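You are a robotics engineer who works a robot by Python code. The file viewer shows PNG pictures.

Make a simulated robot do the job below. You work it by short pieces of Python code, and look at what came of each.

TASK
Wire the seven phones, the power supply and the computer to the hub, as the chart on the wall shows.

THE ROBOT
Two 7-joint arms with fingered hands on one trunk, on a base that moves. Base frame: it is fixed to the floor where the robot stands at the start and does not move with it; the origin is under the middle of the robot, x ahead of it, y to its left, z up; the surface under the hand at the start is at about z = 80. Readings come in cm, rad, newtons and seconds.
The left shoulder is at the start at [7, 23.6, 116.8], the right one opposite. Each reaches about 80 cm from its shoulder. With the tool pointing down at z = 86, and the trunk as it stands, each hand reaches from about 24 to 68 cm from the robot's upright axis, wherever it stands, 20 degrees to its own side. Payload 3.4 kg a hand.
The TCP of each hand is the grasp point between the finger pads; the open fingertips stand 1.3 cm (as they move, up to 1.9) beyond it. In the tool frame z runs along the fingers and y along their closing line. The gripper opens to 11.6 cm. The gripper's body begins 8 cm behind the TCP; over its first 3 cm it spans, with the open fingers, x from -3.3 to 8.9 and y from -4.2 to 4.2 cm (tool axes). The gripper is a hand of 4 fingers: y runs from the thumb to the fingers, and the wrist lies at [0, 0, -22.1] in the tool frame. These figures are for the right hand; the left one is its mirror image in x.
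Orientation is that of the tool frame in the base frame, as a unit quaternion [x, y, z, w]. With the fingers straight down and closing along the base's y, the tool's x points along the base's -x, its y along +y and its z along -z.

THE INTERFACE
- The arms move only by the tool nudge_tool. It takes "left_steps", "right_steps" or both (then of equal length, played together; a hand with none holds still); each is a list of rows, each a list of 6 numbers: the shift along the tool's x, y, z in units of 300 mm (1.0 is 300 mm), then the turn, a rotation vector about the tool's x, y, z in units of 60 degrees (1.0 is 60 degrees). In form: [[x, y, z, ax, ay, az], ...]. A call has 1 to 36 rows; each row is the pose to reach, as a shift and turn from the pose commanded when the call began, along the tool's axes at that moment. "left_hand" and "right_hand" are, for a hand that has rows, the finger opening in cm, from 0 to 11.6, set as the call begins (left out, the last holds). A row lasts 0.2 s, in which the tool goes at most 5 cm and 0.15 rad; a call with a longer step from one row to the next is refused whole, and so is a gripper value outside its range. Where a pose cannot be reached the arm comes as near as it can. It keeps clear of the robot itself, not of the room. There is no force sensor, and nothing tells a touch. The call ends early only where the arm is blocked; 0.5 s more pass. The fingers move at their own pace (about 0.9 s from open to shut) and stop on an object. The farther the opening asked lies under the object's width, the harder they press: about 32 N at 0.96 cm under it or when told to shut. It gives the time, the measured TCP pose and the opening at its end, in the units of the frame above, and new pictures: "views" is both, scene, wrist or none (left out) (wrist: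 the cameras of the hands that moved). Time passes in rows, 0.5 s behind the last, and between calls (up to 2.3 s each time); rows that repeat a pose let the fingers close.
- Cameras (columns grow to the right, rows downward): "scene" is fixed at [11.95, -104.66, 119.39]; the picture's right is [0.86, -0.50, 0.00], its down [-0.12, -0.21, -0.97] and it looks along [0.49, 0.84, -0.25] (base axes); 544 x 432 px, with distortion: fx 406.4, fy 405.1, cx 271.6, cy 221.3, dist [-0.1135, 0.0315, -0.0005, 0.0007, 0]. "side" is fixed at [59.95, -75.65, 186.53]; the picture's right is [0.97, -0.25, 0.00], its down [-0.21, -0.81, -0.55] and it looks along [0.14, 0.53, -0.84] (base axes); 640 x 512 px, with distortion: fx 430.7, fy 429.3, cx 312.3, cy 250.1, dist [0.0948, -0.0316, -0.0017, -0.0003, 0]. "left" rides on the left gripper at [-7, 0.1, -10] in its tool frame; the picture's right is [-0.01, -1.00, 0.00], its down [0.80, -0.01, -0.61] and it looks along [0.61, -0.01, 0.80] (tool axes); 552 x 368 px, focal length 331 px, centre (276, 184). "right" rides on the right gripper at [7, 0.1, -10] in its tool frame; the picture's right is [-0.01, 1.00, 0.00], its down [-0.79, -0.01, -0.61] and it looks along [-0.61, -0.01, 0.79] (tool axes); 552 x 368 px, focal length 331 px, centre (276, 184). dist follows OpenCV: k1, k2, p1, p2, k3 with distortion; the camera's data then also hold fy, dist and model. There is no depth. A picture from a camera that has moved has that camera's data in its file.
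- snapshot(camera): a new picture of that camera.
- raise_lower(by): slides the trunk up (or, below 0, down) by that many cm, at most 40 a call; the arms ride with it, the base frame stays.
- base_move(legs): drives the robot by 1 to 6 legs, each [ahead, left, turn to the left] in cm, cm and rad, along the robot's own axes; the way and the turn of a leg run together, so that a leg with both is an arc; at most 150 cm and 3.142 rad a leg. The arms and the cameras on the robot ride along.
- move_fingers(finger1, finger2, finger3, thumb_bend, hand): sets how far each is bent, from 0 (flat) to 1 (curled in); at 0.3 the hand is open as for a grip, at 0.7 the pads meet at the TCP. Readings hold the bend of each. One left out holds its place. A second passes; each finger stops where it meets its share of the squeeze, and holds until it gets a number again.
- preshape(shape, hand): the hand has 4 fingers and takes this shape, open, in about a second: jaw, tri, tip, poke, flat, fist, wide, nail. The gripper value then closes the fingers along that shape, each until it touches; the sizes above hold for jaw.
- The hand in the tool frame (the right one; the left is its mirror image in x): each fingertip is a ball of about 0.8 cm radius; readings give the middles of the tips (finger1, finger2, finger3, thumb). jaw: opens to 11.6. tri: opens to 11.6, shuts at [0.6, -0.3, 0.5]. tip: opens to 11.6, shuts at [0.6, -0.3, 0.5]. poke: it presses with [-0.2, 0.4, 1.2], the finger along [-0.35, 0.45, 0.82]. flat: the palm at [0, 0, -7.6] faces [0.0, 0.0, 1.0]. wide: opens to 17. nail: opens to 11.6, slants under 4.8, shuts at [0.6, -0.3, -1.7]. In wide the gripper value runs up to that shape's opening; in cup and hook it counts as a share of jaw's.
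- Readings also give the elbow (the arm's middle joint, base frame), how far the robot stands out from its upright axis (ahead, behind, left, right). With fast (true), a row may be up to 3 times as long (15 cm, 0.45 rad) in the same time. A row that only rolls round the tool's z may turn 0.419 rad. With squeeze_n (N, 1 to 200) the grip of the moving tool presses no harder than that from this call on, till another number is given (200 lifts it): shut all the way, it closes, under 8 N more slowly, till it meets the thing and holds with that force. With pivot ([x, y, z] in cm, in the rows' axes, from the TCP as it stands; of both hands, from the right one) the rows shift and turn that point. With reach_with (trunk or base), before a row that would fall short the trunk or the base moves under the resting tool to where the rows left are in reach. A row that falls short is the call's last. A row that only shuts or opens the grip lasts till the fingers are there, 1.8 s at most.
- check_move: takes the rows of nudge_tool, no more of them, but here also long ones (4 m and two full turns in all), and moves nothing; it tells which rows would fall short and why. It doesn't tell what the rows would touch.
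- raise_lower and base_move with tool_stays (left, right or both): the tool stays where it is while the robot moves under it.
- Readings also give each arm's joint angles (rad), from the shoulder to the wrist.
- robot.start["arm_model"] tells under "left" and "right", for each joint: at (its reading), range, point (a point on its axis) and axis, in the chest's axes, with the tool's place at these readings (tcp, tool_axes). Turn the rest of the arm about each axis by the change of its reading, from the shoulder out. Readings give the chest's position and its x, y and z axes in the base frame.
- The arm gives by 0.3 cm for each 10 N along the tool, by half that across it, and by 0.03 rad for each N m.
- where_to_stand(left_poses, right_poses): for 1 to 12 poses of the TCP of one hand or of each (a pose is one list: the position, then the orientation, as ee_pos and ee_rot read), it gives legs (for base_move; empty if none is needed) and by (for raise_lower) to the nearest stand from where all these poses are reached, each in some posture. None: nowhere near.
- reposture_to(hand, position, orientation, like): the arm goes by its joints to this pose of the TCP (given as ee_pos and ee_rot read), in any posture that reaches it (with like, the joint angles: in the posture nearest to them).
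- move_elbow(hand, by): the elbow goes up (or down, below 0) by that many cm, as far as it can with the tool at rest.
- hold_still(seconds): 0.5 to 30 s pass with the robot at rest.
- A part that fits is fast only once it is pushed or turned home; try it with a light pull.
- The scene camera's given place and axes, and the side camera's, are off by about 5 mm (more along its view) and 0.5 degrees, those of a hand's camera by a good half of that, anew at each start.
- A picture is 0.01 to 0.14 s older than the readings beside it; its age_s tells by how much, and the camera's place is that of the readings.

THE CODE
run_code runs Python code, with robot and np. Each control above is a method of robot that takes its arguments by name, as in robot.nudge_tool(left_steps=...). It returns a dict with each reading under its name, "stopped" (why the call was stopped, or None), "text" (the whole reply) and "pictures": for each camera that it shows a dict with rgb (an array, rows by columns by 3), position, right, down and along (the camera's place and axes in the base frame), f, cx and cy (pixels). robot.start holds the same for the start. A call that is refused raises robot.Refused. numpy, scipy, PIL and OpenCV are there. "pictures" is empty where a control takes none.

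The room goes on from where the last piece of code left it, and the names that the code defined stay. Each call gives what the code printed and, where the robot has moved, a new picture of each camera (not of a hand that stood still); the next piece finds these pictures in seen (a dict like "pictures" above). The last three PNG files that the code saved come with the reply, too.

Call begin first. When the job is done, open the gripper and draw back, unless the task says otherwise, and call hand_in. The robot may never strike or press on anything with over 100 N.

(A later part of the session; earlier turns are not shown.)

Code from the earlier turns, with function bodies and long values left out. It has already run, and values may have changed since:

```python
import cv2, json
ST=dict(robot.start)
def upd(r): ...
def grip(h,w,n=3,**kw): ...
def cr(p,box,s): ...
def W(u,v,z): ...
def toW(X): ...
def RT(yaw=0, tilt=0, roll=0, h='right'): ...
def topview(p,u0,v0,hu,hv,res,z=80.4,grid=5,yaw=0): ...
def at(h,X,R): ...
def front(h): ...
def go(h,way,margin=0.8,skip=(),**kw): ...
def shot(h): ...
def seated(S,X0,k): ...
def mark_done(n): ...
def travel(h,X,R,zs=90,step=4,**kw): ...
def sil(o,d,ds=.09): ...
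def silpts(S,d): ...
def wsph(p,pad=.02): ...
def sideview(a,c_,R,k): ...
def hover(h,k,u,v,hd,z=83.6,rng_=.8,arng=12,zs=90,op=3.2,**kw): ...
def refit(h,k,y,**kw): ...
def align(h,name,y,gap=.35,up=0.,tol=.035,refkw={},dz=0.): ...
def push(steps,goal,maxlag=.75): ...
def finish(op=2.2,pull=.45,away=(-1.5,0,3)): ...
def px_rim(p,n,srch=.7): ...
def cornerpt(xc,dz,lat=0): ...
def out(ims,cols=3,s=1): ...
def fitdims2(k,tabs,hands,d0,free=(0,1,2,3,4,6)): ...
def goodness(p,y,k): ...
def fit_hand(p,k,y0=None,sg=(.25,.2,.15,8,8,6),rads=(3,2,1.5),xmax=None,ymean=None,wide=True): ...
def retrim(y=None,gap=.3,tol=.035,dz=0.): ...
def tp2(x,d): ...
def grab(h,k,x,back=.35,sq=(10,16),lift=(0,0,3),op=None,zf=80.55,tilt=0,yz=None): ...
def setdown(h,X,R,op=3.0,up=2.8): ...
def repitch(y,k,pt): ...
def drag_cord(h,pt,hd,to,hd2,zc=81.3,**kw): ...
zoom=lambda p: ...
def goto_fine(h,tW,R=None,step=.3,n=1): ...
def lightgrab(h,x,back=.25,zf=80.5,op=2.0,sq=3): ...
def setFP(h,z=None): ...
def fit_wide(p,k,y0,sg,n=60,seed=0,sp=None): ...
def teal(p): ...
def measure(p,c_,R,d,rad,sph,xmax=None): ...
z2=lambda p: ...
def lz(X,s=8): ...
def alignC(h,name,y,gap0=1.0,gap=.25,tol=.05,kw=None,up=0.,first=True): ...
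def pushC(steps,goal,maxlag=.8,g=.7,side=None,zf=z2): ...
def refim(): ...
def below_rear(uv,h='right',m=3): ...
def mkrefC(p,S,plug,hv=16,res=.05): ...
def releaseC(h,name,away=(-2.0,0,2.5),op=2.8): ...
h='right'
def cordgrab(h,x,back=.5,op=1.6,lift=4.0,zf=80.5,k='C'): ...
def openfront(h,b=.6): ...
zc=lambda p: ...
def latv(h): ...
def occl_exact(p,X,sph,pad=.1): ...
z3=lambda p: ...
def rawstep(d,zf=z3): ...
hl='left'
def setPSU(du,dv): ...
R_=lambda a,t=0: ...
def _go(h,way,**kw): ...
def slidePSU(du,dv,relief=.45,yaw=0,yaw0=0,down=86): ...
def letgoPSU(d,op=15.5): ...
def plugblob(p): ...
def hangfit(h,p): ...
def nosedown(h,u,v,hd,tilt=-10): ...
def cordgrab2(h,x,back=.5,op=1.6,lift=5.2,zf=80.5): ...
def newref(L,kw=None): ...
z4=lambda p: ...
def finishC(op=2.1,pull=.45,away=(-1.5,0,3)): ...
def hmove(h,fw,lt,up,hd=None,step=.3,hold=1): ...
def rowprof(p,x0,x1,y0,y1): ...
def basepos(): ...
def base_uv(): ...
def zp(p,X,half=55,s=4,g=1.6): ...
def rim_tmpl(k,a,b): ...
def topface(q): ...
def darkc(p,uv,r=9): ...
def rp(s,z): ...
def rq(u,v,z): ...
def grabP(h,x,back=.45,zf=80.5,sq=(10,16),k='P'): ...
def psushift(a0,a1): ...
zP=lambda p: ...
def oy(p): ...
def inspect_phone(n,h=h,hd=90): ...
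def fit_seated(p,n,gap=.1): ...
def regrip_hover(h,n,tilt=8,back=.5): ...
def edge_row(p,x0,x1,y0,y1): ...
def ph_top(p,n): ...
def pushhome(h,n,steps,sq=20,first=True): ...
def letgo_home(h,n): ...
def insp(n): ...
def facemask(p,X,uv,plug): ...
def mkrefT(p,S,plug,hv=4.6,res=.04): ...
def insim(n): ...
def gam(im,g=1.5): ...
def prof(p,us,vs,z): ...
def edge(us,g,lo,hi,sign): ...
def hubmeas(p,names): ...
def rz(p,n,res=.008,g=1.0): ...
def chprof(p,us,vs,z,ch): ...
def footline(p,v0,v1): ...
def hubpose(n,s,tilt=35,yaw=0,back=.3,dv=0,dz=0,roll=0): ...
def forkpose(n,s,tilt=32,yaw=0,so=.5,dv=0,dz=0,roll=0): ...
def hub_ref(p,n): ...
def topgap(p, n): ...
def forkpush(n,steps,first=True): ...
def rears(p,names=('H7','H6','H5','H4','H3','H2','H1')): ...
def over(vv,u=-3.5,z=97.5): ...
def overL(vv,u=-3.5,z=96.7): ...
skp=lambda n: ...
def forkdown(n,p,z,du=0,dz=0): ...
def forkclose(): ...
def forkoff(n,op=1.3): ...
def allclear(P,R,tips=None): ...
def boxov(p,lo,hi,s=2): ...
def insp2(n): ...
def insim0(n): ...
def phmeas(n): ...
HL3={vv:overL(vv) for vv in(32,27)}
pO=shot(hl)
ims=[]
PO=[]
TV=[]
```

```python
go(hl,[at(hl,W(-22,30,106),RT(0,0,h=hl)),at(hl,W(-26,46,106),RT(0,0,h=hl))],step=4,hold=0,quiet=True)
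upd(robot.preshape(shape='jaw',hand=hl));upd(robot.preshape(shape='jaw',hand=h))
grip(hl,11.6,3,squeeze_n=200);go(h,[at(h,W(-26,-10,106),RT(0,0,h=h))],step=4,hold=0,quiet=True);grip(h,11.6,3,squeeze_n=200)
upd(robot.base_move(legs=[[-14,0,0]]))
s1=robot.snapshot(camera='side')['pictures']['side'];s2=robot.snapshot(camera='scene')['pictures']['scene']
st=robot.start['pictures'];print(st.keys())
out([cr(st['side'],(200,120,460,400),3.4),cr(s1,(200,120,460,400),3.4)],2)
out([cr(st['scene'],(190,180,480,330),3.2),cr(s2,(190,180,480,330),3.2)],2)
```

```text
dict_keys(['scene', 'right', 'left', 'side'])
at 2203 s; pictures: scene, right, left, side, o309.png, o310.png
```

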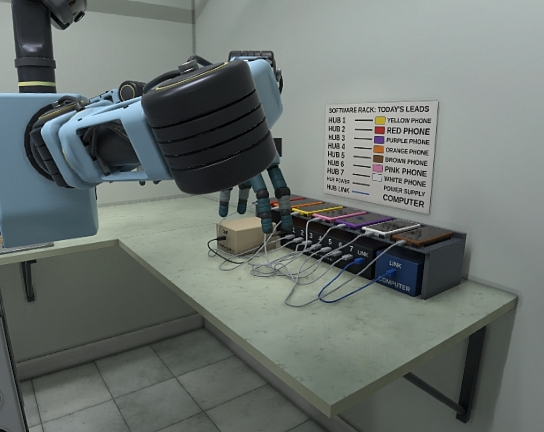

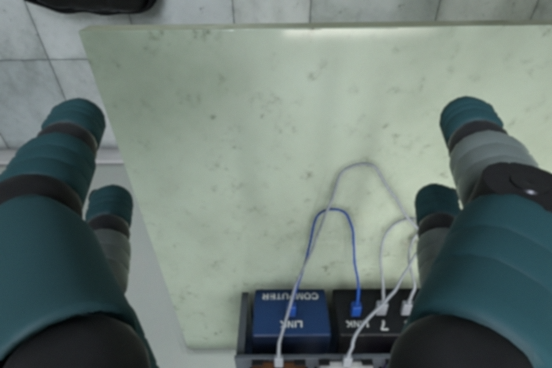

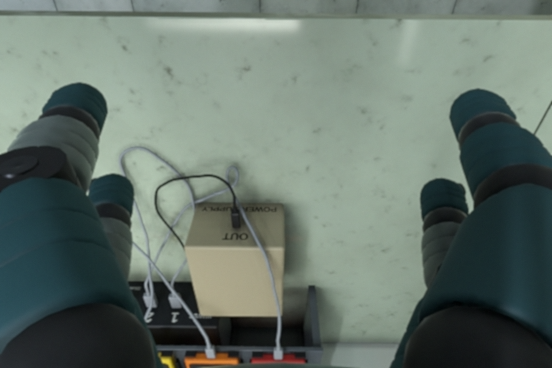

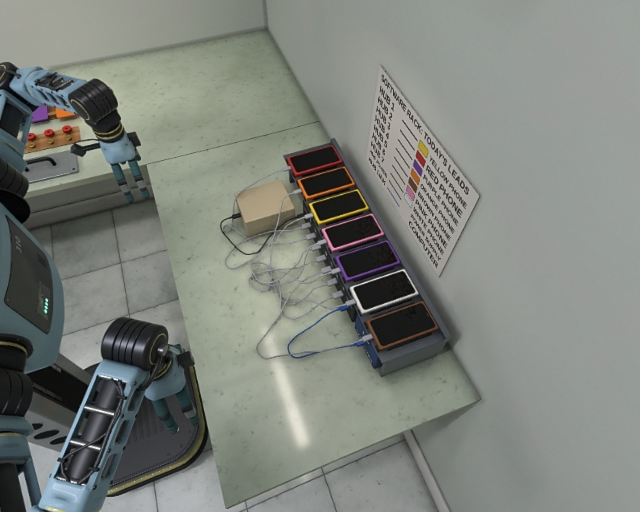

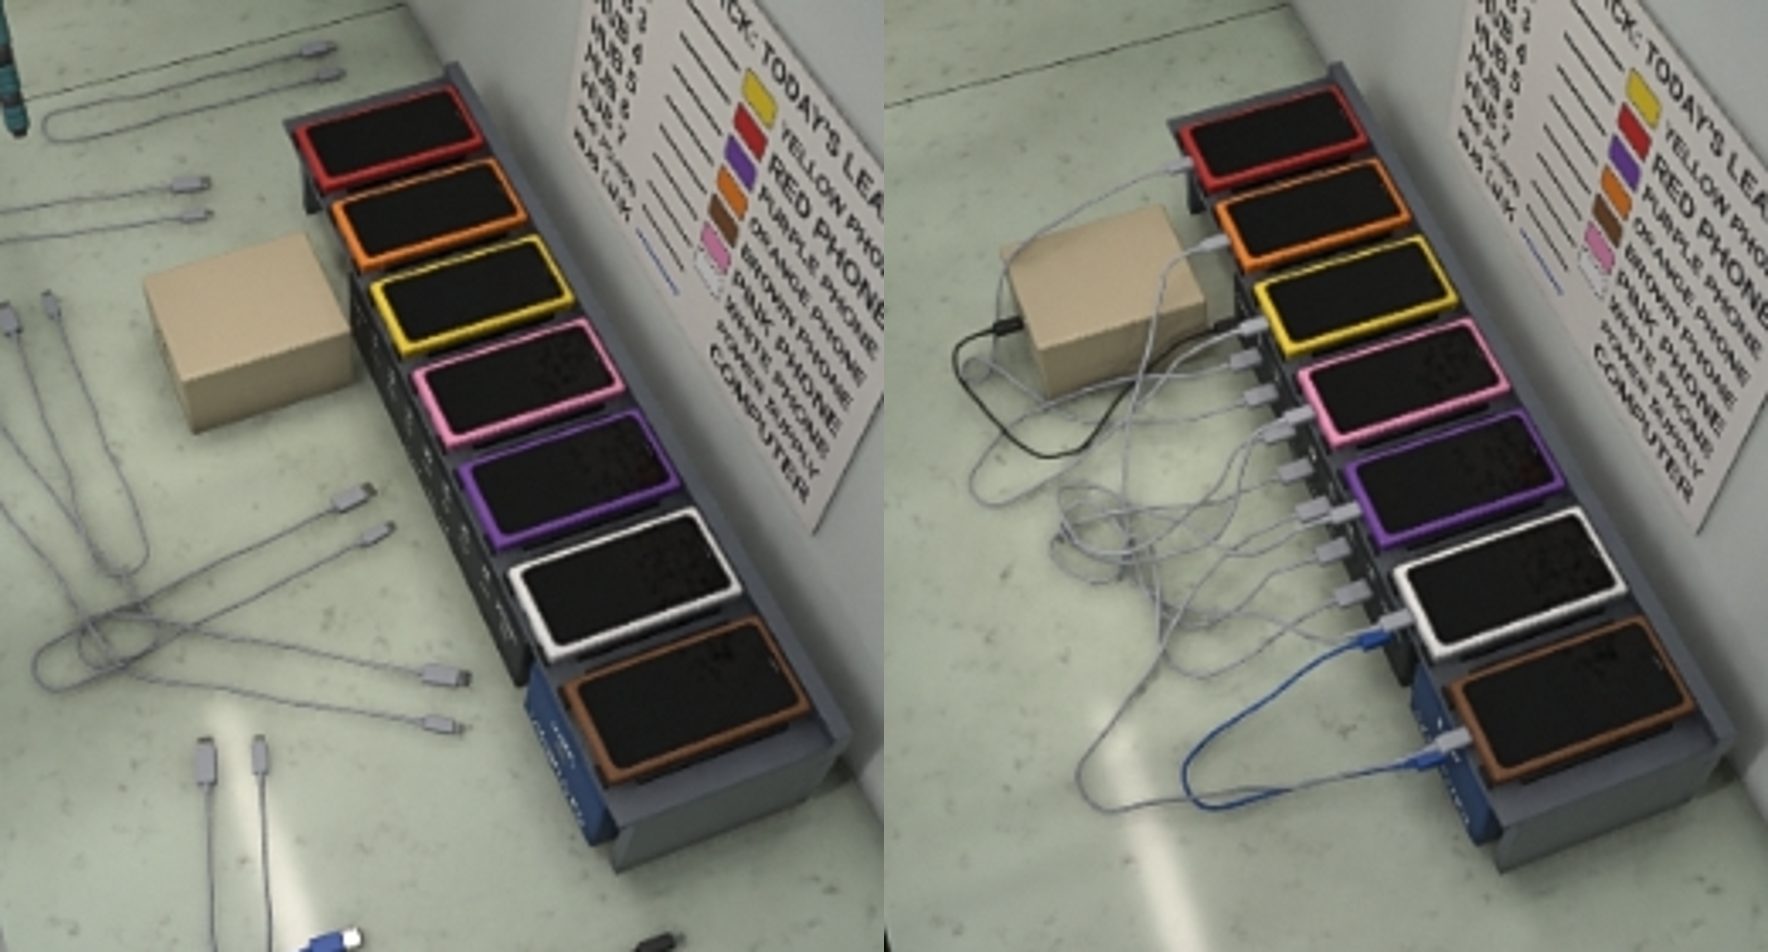

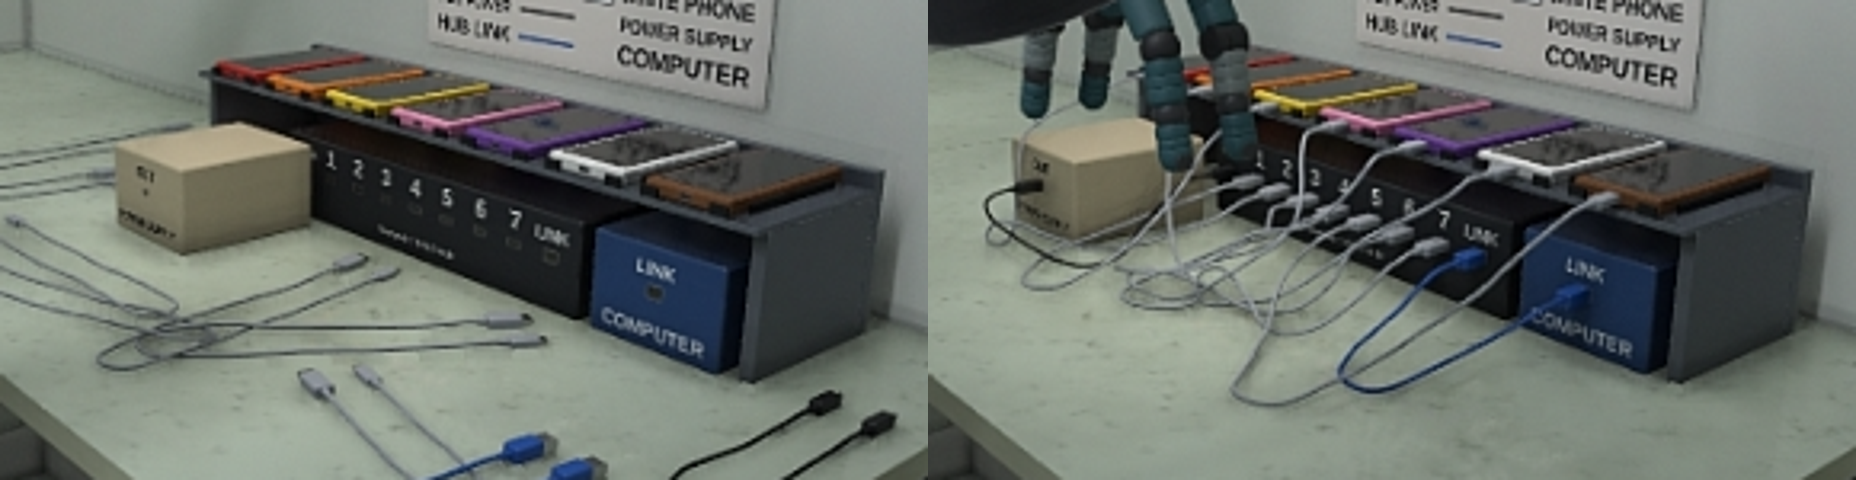

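```python
def back(px,z):
    K=np.array([[430.7,0,312.3],[0,429.3,250.1],[0,0,1]]);D=np.array([0.0948,-0.0316,-0.0017,-0.0003,0])
    q=cv2.undistortPoints(np.array([[px]],float),K,D)[0,0]
    d=q[0]*np.array(s1['right'])+q[1]*np.array(s1['down'])+np.array(s1['along']);P=np.array(s1['position']);return P+d*(z-P[2])/d[2]
f_=lambda x,y:(200+x/3.4-.5,120+y/3.4-.5)
for a,b,z in(((143,275),(118,243),88.5),((304,235),(279,205),88.5),((180,380),(153,345),88.5),((195,432),(168,398),80)):
    A=back(f_(*a),z);B=back(f_(*b),z);print(toW(A).round(1),toW(B).round(1),round(np.linalg.norm(A-B),2))
print(ST['left_gripper_width'],ST['right_gripper_width'],front(h),front(hl))
```

```text
[-17.9  43.6  88.5] [-19.   47.8  88.5] 4.37
[-3.4 43.1 88.5] [-4.4 47.2 88.5] 4.21
[-18.   31.7  88.5] [-19.1  36.   88.5] 4.38
[-17.6  32.1  80. ] [-18.8  36.4  80. ] 4.48
11.54 11.51 [-40.268  -9.747 105.878] [-40.48   46.162 106.341]
at 2203 s; pictures: none, as the robot has not moved
```

```python
def side_prof(img,pts):
    K=np.array([[430.7,0,312.3],[0,429.3,250.1],[0,0,1]]);D=np.array([0.0948,-0.0316,-0.0017,-0.0003,0])
    R=np.array([s1['right'],s1['down'],s1['along']]);c=(pts.reshape(-1,3)-np.array(s1['position']))@R.T
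    uv=cv2.projectPoints(c,np.zeros(3),np.zeros(3),K,D)[0].reshape(*pts.shape[:2],2).astype(np.float32)
    a=img.astype(np.float32);return cv2.remap(a[...,0]-a[...,1],uv[...,0],uv[...,1],cv2.INTER_CUBIC).mean(1)
res={}
for nm,img,(u0,v0) in(('start',st['side']['rgb'],(-17.9,43.4)),('now',s1['rgb'],(-19,47.5))):
    vs=np.arange(v0-3,v0+3,.02);g=side_prof(img,np.array([[W(u,v,88.5) for u in np.linspace(u0+5,u0+13,20)] for v in vs]));mid=(g[:40].mean()+g[-40:].mean())/2;ve=vs[np.argmin(np.abs(g-mid))]
    us=np.arange(u0-3,u0+3,.02);g=side_prof(img,np.array([[W(u,v,88.5) for v in np.linspace(v0-10.5,v0-7,12)] for u in us]));mid=(g[:40].mean()+g[-40:].mean())/2;ue=us[np.argmin(np.abs(g-mid))]
    res[nm]=np.array([ue,ve]);print(nm,res[nm])
print(res['now']-res['start'],np.linalg.norm(res['now']-res['start']))
```

```text
start [-18.26  43.48]
now [-19.38  47.4 ]
[-1.12  3.92] 4.076861537997065
at 2203 s; pictures: none, as the robot has not moved
```

Request:
hand_in()

```text
Handed in.
```

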